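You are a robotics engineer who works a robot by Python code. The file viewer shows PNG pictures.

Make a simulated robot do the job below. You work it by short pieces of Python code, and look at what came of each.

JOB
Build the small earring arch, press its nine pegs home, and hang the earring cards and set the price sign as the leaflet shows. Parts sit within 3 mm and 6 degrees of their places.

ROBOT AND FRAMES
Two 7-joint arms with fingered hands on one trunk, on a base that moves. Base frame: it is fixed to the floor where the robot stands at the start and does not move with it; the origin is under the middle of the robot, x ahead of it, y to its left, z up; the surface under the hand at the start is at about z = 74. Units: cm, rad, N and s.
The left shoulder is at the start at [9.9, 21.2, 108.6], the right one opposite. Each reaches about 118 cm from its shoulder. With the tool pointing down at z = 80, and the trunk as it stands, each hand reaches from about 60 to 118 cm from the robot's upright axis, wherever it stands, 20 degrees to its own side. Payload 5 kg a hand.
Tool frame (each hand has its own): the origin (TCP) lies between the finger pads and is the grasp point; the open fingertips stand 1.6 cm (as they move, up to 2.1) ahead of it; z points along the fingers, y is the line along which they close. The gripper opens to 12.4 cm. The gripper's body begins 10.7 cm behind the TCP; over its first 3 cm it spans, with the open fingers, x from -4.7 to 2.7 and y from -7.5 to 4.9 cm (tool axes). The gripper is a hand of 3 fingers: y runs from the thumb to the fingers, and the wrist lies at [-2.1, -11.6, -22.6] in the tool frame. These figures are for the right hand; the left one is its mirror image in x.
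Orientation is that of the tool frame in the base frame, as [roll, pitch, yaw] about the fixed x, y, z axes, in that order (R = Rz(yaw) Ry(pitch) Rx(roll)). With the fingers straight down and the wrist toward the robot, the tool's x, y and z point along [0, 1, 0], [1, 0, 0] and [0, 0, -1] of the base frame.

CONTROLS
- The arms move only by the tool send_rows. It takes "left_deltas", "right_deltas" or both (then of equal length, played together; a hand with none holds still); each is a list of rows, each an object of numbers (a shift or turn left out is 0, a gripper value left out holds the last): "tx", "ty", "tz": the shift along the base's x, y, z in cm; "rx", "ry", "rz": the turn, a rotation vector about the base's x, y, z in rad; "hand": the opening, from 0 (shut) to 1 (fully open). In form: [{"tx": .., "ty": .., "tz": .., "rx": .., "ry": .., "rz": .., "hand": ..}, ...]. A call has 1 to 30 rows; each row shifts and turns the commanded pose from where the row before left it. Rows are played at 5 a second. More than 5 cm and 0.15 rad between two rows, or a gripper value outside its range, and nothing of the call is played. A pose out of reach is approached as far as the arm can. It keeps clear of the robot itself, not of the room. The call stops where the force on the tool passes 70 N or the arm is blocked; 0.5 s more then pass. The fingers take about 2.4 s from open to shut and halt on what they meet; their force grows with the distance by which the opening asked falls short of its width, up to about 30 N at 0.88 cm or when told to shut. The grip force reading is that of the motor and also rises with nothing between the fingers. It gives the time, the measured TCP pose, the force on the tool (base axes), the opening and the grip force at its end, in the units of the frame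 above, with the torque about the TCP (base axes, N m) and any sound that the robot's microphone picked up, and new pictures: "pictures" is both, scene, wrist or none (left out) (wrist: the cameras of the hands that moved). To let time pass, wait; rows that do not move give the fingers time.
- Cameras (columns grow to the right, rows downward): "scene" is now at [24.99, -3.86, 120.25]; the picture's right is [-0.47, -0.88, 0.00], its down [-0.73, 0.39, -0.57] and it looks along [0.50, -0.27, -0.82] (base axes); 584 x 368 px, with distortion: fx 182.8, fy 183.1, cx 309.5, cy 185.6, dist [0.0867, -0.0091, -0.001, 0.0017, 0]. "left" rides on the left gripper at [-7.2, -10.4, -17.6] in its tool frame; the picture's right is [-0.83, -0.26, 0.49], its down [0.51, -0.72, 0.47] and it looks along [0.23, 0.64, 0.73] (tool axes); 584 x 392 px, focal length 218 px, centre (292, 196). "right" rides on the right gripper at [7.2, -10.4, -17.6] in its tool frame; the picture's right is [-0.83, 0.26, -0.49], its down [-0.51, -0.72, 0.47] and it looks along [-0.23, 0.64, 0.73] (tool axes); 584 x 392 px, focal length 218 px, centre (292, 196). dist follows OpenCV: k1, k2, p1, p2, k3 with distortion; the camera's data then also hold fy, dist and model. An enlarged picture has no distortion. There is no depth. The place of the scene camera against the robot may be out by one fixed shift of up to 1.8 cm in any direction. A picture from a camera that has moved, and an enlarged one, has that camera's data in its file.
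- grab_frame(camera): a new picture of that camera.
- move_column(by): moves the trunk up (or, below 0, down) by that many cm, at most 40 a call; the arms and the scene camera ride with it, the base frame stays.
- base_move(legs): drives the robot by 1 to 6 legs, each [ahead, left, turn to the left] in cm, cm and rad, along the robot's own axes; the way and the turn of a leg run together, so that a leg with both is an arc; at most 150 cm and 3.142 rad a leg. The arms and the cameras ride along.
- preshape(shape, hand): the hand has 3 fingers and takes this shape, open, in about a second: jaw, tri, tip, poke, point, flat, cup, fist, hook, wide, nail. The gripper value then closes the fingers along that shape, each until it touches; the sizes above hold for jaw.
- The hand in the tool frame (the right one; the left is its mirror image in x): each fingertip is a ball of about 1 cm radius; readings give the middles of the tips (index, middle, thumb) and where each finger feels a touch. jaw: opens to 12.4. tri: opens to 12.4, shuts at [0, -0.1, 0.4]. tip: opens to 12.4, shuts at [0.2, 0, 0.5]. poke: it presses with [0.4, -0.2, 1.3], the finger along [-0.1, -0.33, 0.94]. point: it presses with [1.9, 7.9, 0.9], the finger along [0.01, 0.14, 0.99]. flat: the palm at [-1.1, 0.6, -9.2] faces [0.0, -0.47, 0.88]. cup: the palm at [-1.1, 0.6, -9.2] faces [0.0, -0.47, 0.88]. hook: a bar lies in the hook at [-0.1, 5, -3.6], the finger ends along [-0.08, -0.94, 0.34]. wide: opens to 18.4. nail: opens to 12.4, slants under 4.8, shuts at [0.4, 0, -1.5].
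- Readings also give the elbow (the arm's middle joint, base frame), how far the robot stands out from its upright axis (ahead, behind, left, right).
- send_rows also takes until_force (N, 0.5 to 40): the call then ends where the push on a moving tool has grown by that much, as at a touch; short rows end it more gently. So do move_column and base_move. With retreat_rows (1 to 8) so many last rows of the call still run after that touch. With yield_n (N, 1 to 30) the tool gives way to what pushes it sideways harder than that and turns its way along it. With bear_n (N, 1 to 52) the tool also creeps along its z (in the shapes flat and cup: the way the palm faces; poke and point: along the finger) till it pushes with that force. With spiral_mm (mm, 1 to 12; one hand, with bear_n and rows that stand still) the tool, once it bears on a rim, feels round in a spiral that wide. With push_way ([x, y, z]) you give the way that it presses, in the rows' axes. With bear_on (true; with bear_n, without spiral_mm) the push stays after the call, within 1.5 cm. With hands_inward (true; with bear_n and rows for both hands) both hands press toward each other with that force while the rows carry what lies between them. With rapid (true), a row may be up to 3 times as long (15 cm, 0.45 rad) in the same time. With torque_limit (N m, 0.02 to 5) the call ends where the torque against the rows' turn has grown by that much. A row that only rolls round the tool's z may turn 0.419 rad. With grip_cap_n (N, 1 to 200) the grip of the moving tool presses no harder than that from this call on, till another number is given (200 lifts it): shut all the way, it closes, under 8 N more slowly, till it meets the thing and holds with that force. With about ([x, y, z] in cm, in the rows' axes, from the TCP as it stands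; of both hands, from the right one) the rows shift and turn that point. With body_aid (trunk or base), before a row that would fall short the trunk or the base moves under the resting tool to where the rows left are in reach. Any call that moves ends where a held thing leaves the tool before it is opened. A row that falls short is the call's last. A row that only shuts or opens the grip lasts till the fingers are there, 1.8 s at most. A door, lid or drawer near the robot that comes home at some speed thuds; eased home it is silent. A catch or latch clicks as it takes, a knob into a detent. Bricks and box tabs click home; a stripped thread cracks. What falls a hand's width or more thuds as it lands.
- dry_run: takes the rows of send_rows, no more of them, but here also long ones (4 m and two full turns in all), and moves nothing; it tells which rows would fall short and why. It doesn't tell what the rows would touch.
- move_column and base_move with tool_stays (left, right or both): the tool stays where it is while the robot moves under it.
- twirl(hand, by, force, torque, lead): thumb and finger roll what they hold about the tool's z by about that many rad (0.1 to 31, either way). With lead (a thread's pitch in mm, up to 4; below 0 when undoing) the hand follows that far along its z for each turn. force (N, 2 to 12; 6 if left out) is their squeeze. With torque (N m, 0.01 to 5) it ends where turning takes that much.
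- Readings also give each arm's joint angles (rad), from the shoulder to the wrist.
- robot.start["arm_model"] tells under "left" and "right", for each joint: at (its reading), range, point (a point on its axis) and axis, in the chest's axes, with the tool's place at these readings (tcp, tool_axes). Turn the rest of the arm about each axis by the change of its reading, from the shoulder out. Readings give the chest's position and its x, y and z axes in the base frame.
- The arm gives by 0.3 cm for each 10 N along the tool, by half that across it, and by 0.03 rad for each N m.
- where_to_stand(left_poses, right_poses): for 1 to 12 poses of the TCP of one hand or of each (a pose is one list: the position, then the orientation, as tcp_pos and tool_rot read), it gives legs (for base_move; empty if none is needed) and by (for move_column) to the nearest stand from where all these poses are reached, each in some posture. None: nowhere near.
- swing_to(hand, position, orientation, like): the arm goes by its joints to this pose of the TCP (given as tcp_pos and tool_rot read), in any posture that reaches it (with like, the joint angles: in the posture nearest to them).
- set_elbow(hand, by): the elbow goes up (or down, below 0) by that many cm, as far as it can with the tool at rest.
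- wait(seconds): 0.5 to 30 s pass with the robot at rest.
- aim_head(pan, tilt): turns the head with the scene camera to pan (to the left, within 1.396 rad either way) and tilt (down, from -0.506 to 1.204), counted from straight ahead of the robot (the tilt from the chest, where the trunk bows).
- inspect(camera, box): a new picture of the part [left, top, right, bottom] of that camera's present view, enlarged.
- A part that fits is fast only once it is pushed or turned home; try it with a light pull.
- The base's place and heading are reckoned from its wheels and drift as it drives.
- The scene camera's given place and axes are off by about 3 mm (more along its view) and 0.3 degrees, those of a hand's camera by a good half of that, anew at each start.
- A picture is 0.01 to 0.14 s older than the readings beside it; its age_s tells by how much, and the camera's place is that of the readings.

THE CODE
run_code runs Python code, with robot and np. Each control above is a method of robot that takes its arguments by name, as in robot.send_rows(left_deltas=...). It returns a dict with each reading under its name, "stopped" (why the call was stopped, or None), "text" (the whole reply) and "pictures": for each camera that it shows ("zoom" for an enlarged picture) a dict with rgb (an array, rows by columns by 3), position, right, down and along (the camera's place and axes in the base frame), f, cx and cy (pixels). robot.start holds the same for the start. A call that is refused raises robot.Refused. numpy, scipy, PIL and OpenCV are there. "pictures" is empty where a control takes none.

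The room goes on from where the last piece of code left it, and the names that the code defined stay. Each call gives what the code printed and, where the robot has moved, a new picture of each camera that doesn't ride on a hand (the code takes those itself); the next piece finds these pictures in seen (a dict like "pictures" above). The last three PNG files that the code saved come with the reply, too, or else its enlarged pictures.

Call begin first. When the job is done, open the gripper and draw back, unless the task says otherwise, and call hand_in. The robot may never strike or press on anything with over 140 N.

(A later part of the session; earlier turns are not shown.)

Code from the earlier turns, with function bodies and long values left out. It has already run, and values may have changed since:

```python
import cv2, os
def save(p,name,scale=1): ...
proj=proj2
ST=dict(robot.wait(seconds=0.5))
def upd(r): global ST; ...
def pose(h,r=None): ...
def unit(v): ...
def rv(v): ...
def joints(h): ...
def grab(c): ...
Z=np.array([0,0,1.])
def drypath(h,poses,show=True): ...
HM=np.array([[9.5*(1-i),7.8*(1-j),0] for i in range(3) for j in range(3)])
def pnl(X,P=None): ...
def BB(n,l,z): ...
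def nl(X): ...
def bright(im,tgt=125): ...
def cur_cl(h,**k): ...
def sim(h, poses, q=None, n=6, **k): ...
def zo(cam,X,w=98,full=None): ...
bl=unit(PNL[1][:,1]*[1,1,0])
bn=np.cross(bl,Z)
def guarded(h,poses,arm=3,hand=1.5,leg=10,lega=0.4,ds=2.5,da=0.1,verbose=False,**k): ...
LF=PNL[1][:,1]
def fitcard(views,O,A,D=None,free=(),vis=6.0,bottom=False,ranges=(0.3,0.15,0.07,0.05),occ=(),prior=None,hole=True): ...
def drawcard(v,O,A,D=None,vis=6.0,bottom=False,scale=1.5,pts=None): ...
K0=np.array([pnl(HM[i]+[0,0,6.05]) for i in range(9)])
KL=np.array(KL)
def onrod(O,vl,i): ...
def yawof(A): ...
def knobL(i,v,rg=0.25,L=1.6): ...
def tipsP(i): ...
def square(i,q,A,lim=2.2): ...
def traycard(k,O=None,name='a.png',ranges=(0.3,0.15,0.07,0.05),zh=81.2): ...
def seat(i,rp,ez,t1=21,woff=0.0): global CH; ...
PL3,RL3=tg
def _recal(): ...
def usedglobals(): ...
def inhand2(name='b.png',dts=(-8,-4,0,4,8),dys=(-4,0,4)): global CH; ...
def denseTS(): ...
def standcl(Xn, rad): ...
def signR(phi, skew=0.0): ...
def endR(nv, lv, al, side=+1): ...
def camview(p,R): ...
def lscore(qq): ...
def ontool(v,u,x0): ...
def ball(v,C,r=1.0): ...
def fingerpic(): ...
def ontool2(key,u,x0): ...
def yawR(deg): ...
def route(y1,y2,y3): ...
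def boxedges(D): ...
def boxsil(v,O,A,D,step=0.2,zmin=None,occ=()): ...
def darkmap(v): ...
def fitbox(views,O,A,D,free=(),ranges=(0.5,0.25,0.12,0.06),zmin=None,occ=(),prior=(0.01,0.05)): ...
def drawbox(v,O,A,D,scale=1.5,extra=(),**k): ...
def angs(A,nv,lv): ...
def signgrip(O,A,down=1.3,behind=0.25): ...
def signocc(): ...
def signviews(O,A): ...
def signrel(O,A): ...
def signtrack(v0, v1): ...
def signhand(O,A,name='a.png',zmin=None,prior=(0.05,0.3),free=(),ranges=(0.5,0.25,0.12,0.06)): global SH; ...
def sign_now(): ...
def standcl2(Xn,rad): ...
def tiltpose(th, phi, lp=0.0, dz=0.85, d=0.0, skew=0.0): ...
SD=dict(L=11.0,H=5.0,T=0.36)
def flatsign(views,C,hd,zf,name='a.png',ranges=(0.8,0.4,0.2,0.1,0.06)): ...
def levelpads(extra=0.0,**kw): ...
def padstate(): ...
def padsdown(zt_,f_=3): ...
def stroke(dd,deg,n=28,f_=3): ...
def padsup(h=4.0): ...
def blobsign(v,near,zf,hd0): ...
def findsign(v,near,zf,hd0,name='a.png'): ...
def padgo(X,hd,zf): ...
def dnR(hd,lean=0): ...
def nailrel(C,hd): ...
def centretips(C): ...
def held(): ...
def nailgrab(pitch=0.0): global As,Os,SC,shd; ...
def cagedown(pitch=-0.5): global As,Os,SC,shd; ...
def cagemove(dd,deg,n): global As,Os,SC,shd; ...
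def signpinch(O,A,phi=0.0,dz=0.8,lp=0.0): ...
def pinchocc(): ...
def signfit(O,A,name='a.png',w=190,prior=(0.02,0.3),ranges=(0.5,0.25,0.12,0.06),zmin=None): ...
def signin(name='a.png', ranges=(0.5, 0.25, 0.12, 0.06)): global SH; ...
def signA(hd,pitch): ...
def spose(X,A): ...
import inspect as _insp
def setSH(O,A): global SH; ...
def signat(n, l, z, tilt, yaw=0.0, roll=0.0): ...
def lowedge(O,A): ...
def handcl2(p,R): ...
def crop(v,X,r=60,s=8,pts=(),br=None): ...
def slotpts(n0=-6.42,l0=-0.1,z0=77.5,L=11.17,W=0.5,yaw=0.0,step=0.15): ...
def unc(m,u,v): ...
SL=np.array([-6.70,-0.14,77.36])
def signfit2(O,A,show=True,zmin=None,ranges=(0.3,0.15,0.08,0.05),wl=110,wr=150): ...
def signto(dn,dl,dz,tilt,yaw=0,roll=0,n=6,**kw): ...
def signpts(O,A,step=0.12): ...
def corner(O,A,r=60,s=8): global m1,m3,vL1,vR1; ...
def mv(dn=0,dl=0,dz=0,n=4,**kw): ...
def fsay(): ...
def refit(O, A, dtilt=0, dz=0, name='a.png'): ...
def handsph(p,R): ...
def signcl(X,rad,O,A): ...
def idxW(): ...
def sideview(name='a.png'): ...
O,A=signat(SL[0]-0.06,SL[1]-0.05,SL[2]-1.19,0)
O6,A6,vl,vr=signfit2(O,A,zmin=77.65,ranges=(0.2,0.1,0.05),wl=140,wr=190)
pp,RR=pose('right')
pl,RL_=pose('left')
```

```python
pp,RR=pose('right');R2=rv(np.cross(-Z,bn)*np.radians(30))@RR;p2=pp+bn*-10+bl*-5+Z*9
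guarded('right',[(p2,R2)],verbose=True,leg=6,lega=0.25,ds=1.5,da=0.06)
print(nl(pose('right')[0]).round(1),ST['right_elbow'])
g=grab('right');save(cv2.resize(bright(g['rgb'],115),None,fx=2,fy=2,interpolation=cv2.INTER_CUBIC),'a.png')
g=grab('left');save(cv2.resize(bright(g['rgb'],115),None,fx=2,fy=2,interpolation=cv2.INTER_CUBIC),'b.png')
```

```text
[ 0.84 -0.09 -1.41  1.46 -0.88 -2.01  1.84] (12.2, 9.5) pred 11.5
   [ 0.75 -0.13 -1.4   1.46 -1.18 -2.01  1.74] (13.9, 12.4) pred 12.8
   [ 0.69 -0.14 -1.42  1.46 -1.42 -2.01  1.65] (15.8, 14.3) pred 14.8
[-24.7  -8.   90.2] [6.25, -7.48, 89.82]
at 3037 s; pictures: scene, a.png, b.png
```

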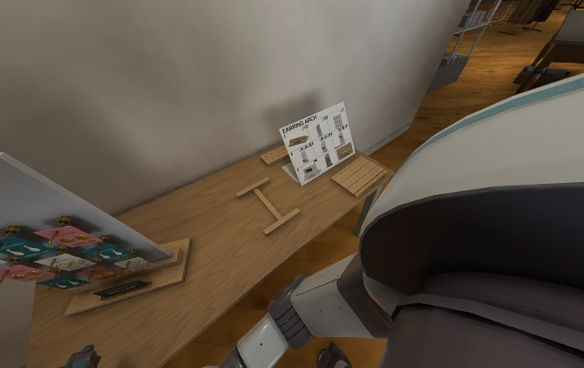

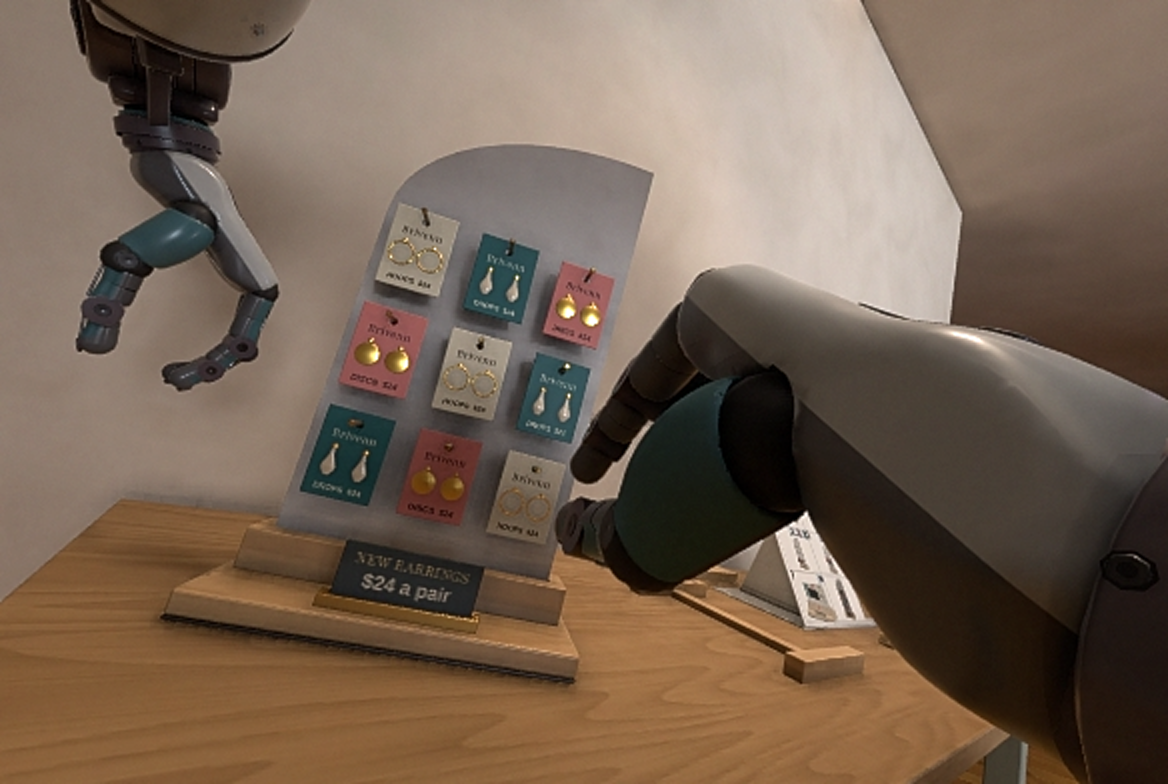

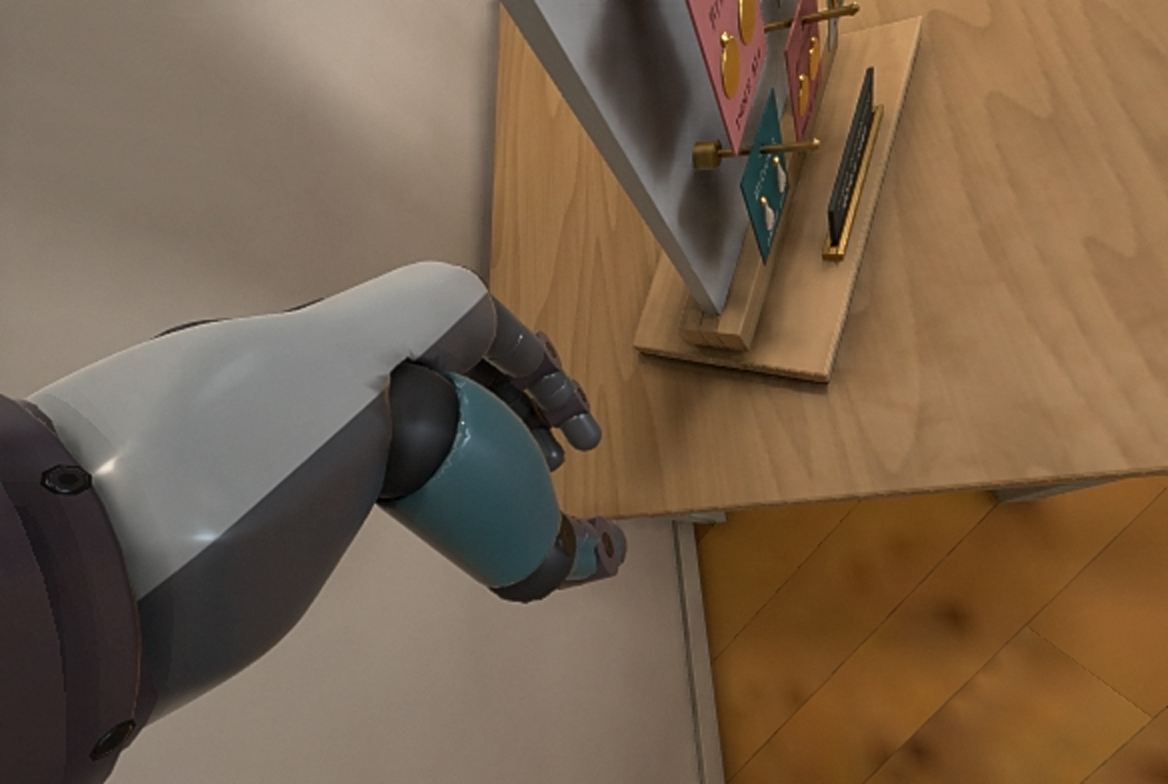

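```python
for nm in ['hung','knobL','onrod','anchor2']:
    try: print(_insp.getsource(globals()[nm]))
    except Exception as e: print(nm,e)
for nm in ('2','3'):
    p_,R_=globals()['PL'+nm],globals()['RL'+nm];print(nm,sim('left',[(p_,R_)]));drypath('left',[(p_,R_)])
print({k:(np.round(pnl(v),2) if v is not None else None) for k,v in (K0.items() if isinstance(K0,dict) else enumerate(K0))})
v=zo('right',BB(-3,0,97),w=260);save(cv2.resize(bright(v['rgb'],120),None,fx=2,fy=2,interpolation=cv2.INTER_CUBIC),'a.png')
```

```text
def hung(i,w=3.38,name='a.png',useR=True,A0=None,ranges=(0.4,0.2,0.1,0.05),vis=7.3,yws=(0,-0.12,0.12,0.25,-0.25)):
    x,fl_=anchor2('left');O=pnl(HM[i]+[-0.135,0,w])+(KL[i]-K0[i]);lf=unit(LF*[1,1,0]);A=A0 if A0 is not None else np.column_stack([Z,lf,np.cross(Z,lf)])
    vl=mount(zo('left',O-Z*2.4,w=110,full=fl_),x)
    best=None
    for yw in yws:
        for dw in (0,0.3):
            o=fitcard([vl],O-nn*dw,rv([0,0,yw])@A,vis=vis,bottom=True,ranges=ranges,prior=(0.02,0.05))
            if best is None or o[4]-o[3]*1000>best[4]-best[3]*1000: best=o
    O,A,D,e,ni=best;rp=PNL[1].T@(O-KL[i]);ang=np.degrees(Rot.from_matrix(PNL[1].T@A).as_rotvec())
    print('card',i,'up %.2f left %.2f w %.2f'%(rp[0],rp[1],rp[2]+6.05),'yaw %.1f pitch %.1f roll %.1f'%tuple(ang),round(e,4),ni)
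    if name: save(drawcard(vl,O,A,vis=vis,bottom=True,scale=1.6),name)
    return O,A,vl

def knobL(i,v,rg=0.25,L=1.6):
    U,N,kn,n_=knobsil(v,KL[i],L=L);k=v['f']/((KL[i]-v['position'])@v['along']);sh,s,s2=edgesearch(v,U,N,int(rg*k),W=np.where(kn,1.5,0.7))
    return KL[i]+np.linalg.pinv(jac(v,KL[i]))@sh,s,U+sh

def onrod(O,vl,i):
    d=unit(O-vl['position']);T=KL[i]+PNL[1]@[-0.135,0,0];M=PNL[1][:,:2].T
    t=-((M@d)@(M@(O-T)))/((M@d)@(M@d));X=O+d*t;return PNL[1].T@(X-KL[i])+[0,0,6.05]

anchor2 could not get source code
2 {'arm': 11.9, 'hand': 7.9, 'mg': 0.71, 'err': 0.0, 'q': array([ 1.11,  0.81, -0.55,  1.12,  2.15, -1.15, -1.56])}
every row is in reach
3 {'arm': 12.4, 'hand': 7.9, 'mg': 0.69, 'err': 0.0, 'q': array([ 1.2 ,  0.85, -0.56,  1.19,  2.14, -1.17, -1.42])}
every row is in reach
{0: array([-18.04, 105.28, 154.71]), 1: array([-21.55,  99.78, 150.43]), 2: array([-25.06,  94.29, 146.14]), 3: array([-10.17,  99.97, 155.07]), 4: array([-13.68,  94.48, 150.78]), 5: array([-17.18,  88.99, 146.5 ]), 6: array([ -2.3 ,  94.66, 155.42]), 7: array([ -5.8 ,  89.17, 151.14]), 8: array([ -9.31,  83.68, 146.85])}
at 3037 s; pictures: scene, a.png
```

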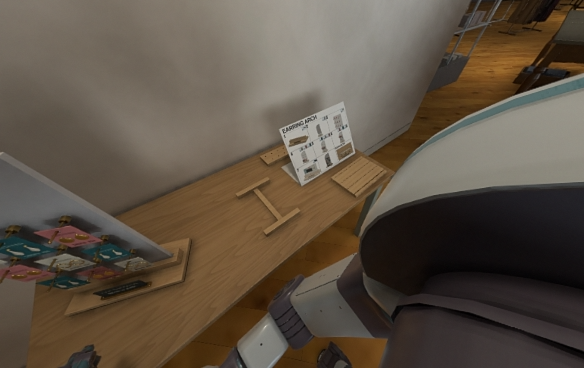

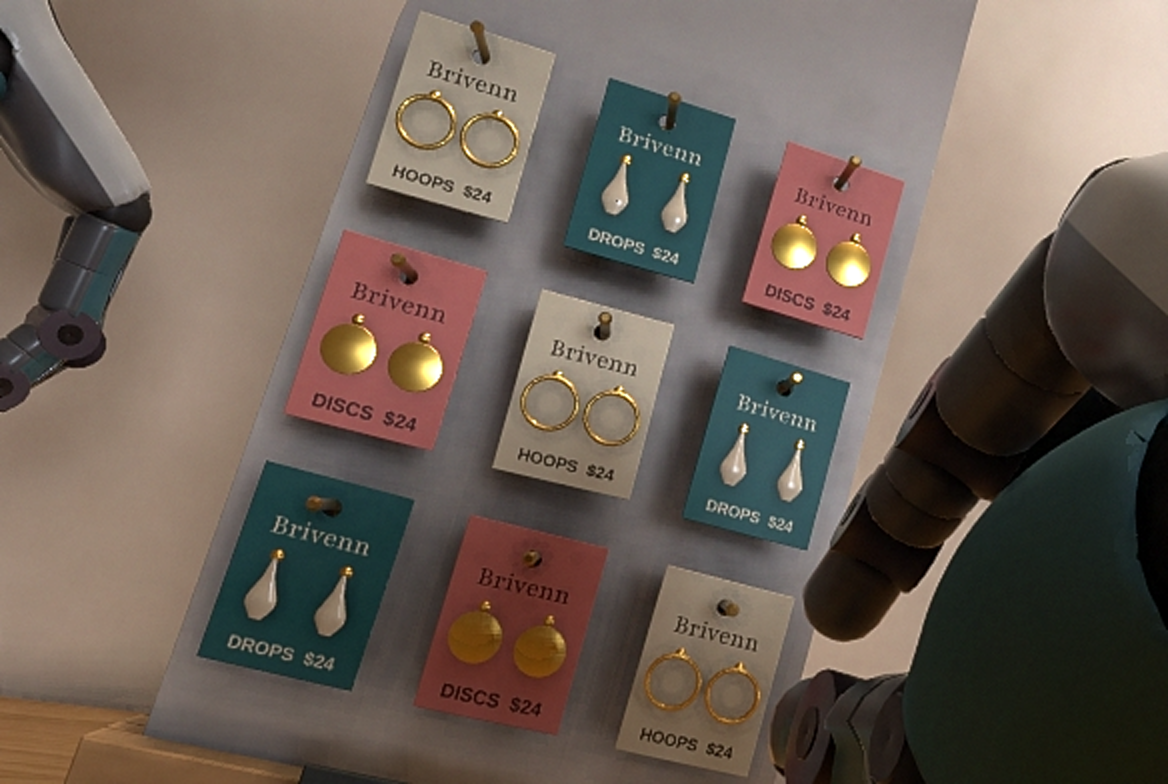

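```python
pl,RL_=pose('left')
guarded('left',[(pl-bn*5+Z*5+bl*1,RL_),(PL3,RL3)],verbose=True,leg=8,lega=0.3,ds=2,da=0.08)
print(nl(pose('left')[0]).round(1))
v=zo('left',BB(-4,0,99),w=210);save(cv2.resize(bright(v['rgb'],120),None,fx=2,fy=2,interpolation=cv2.INTER_CUBIC),'a.png')
lf=unit(LF*[1,1,0]);Ac=np.column_stack([Z,lf,np.cross(Z,lf)]);ims=[]
for i in range(9):
    try:
        O=pnl(HM[i]+[-0.135,0,3.38]);vl=zo('left',O-Z*2.0,w=100)
        KL[i]=K0[i].copy();Kl,sk,Uk=knobL(i,vl,rg=0.6);KL[i]=Kl;O=O+(Kl-K0[i])
        o=fitcard([vl],O,Ac,vis=7.3,bottom=True,ranges=(0.3,0.15,0.08,0.05),prior=(0.02,0.05))
        q=onrod(o[0],vl,i);print(i,'knob',round(sk,2),(Kl-K0[i]).round(2),'w %.2f'%q[2],'yaw %.1f'%yawof(o[1]),o[4])
        im=drawcard(vl,o[0],o[1],vis=7.3,bottom=True,scale=1.0)
        for u in Uk: cv2.circle(im,(int(u[0]),int(u[1])),1,(255,0,0),-1)
        ims.append(im)
    except Exception as e: print(i,repr(e));ims.append(np.zeros((392,584,3),np.uint8))
save(np.vstack([np.hstack(ims[k:k+3]) for k in (0,3,6)]),'b.png')
```

```text
[ 1.5   0.65 -1.01  0.85  1.56 -1.39 -1.35] (14.0, 8.7) pred 10.7
   [ 1.43  0.76 -0.88  1.    1.75 -1.32 -1.34] (19.3, 8.7) pred 15.8
   [ 1.32  0.82 -0.71  1.11  1.94 -1.25 -1.37] (23.4, 8.6) pred 20.7
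   [ 1.2   0.86 -0.57  1.21  2.14 -1.16 -1.41] (26.1, 9.2) pred 24.4
[ -7.5  23.  111.7]
0 knob 0.46 [-0.32 -0.01 -0.26] w 3.31 yaw -0.9 125
1 knob 0.47 [-0.39  0.02 -0.25] w 3.39 yaw 0.9 127
2 knob 0.46 [-0.37  0.06 -0.23] w 3.32 yaw -1.4 136
3 knob 0.44 [-0.36  0.13 -0.35] w 3.31 yaw 0.8 130
4 knob 0.48 [-0.31  0.08 -0.22] w 3.31 yaw 0.4 126
5 knob 0.44 [-0.33  0.11 -0.23] w 3.33 yaw 2.5 135
6 knob 0.5 [-0.32  0.13 -0.22] w 3.28 yaw -0.6 131
7 knob 0.43 [-0.23  0.19 -0.25] w 3.40 yaw -0.0 140
8 knob 0.41 [-0.29  0.16 -0.22] w 3.40 yaw 1.4 130
at 3042 s; pictures: scene, a.png, b.png
```

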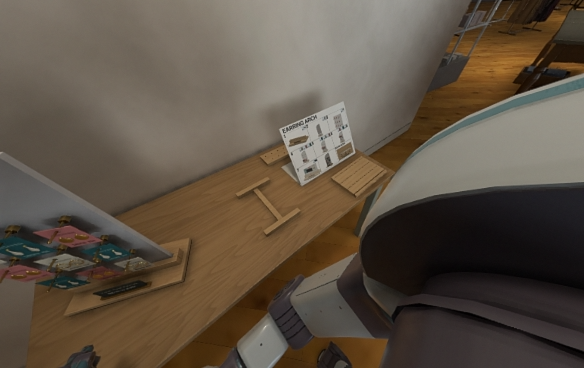

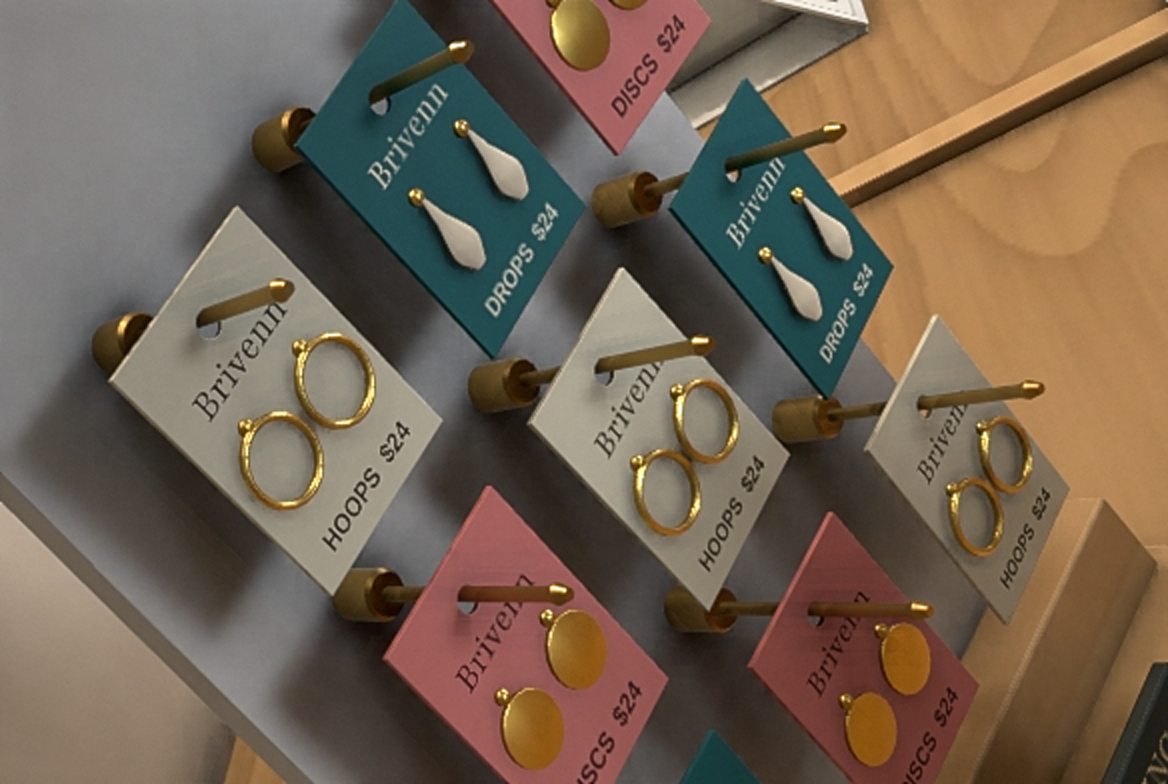

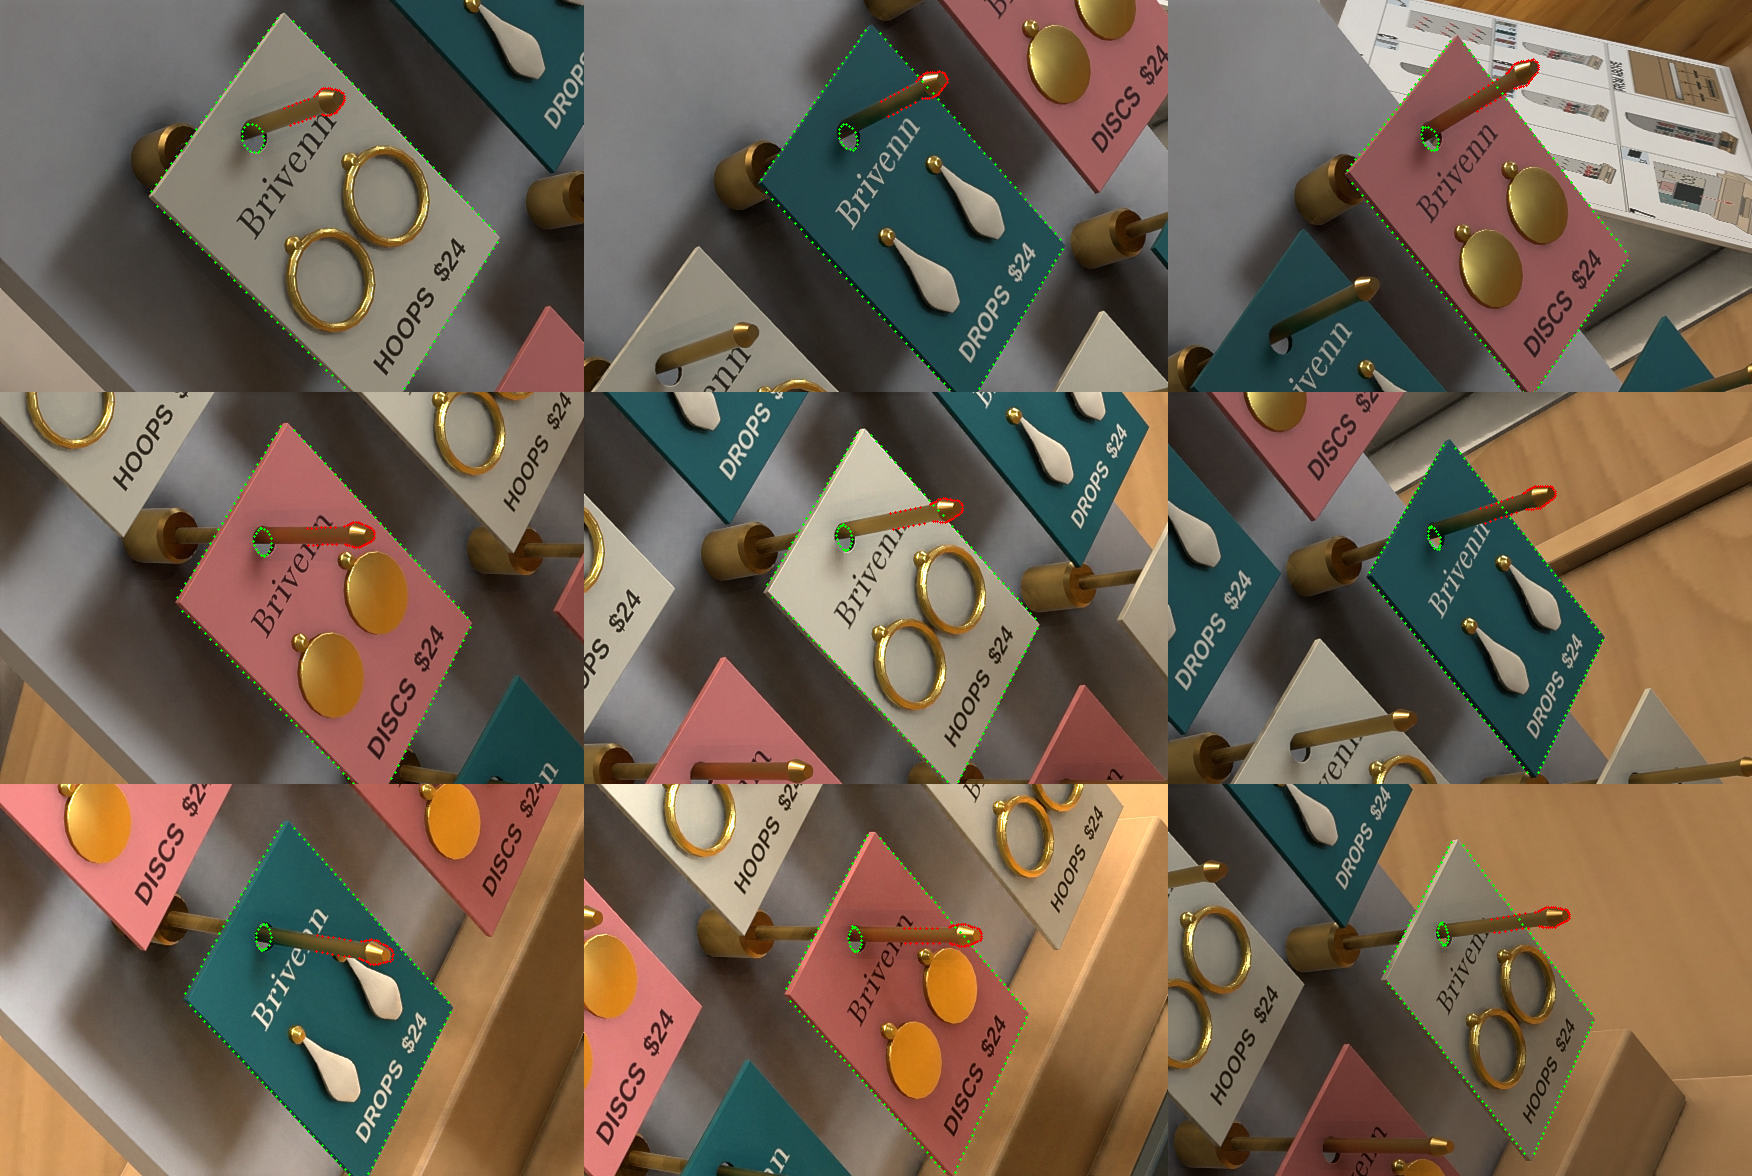

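```python
pl,RL_=pose('left');p2=pl-bn*10+bl*7;print(sim('left',[(p2,RL_)]))
guarded('left',[(p2,RL_)],verbose=True,leg=8,ds=2,da=0.08)
r=upd(robot.send_rows(left_deltas=[dict(hand=1.0)]+[dict()]*3,right_deltas=[dict(hand=1.0)]+[dict()]*3));print(r['stopped'])
r=upd(robot.wait(seconds=5));print(ST['left_opening'],ST['right_opening'],ST['left_mean force'],ST['right_mean force'],cur_cl('left'),cur_cl('right'),[l for l in r['text'].split('\n') if 'sound' in l.lower()])
g=grab('right');save(cv2.resize(bright(g['rgb'],115),None,fx=2,fy=2,interpolation=cv2.INTER_CUBIC),'a.png')
O7,A7,vl,vr=signfit2(O6,A6,show=False,zmin=77.65,ranges=(0.4,0.2,0.1,0.05),wl=110,wr=130)
save(np.hstack([drawbox(vl,O7,A7,SD,1.3,zmin=77.65),drawbox(vr,O7,A7,SD,1.3,zmin=77.65)]),'b.png')
g=grab('scene');save(cv2.resize(bright(g['rgb'],115),None,fx=2,fy=2,interpolation=cv2.INTER_CUBIC),'c.png')
```

```text
{'arm': 27.9, 'hand': 10.5, 'mg': 0.64, 'err': 0.0, 'q': array([ 1.17,  0.95, -0.5 ,  1.09,  2.22, -1.31, -1.52])}
   [ 1.19  0.91 -0.53  1.15  2.19 -1.24 -1.47] (31.3, 13.4) pred 27.8
   [ 1.18  0.95 -0.5   1.09  2.23 -1.32 -1.52] (36.5, 18.2) pred 33.1
None
11.75 11.51 [0.07, 0.09, -0.02] [-0.01, 0.0, 0.06] (36.6, 18.3) (15.8, 14.3) []
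low edge vs slot: mid [ 0.25 -0.17 -1.19] left [ 0.24  5.33 -1.21] right [ 0.25 -5.67 -1.18] yaw 0.06 tilt 2.7 roll -0.14 0.0046 154
at 3058 s; pictures: scene, a.png, b.png, c.png
```

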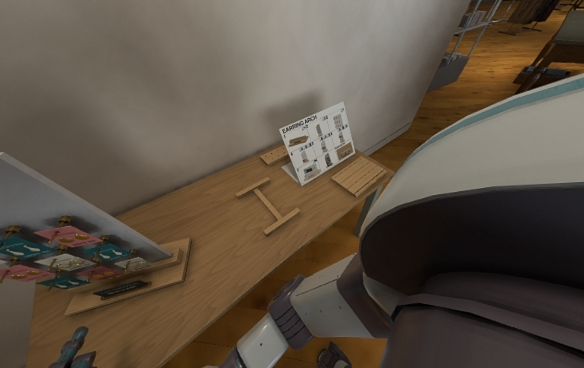

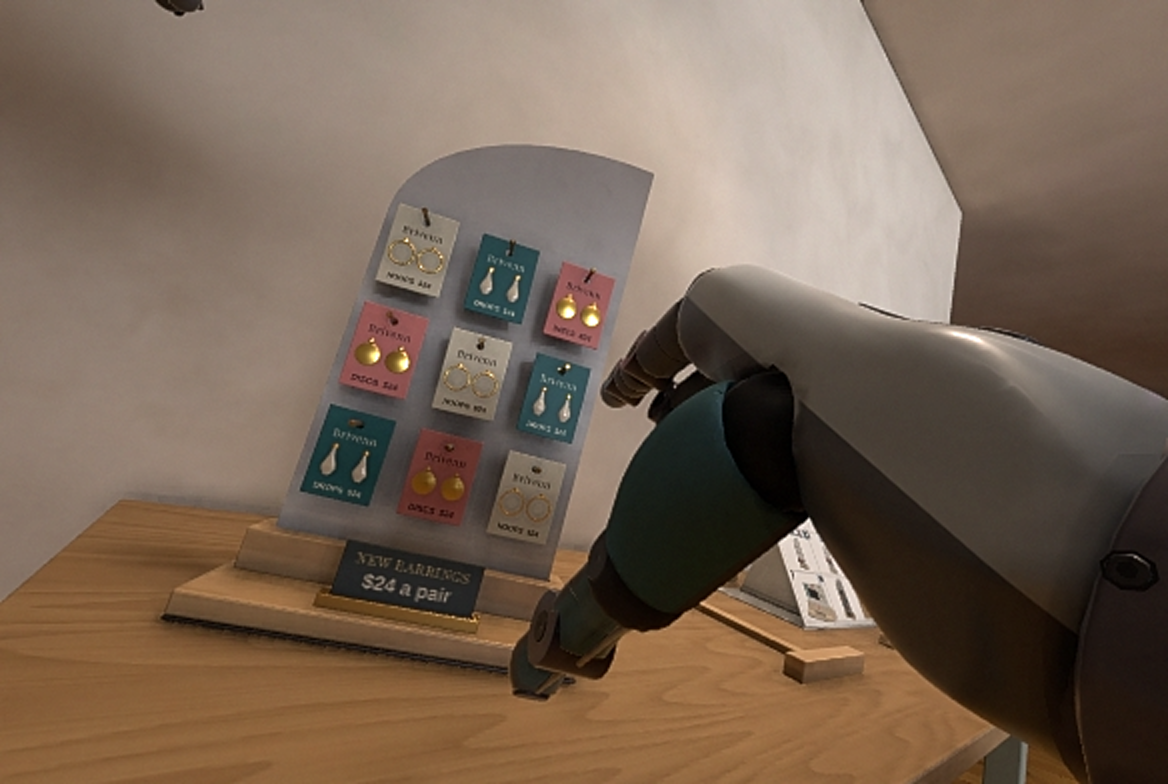

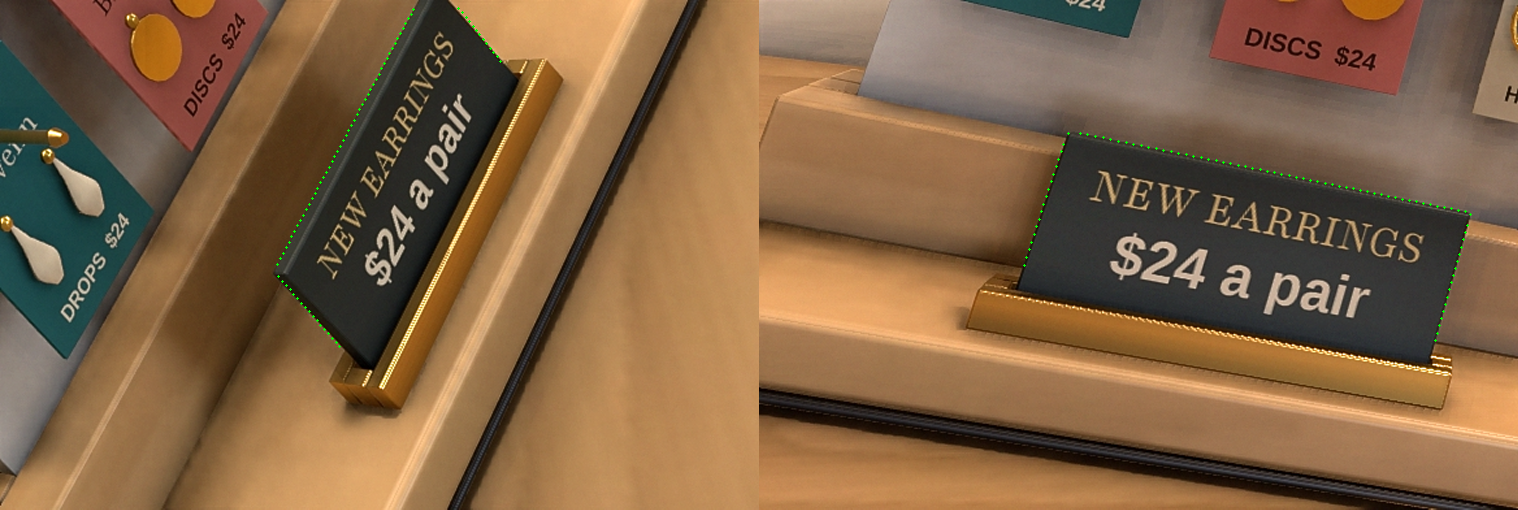

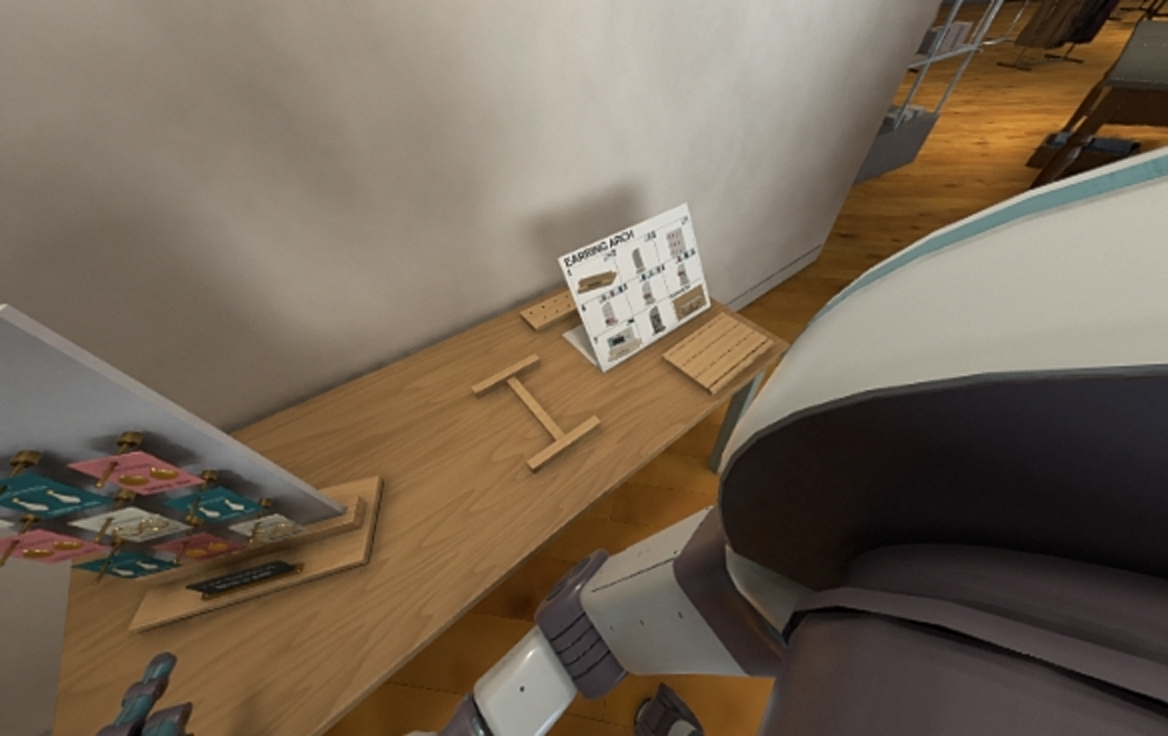

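```python
vl=zo('left',BB(-6.7,3.6,79.0),w=70)
im=cv2.resize(bright(vl['rgb'],120),None,fx=2,fy=2,interpolation=cv2.INTER_CUBIC)
def dotsP(im,P,col):
    for u in proj(vl,P)*2-0.5: cv2.circle(im,(int(round(u[0])),int(round(u[1]))),1,col,-1)
dotsP(im,slotpts(SL[0],SL[1],SL[2],L=11.24+1.0,W=0.52+0.9),(0,255,0))
for tl,col in((0,(0,255,255)),(8,(255,0,0))):
    O,A=signat(SL[0]-0.08,SL[1]-0.03,SL[2]-1.15,tl)
    P=[O+A[:,1]*t+A[:,2]*0.15 for t in np.linspace(-5.5,5.5,70)]+[O+A[:,1]*5.5+A[:,2]*0.15-A[:,0]*t for t in np.linspace(0,3.8,25)]
    dotsP(im,np.array(P),col)
save(im,'a.png')
```

```text
at 3060 s; pictures: a.png
```

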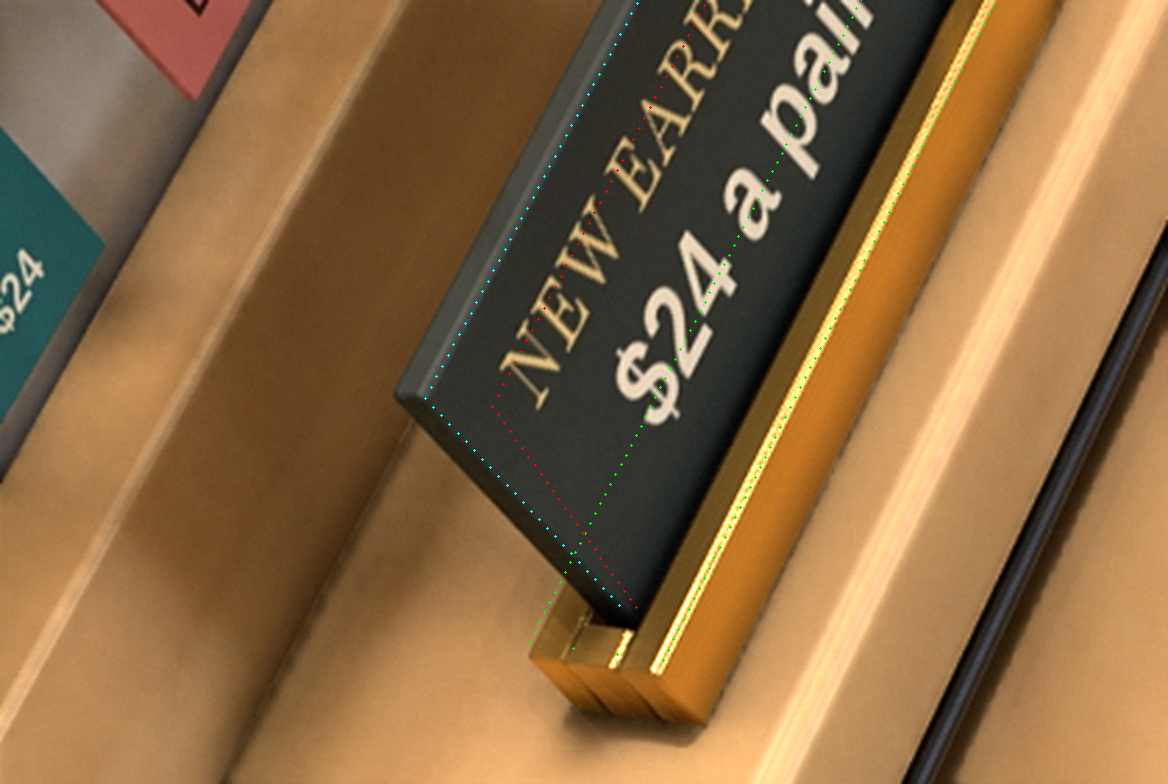

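Request:
hand_in()

```text
Handed in.
```

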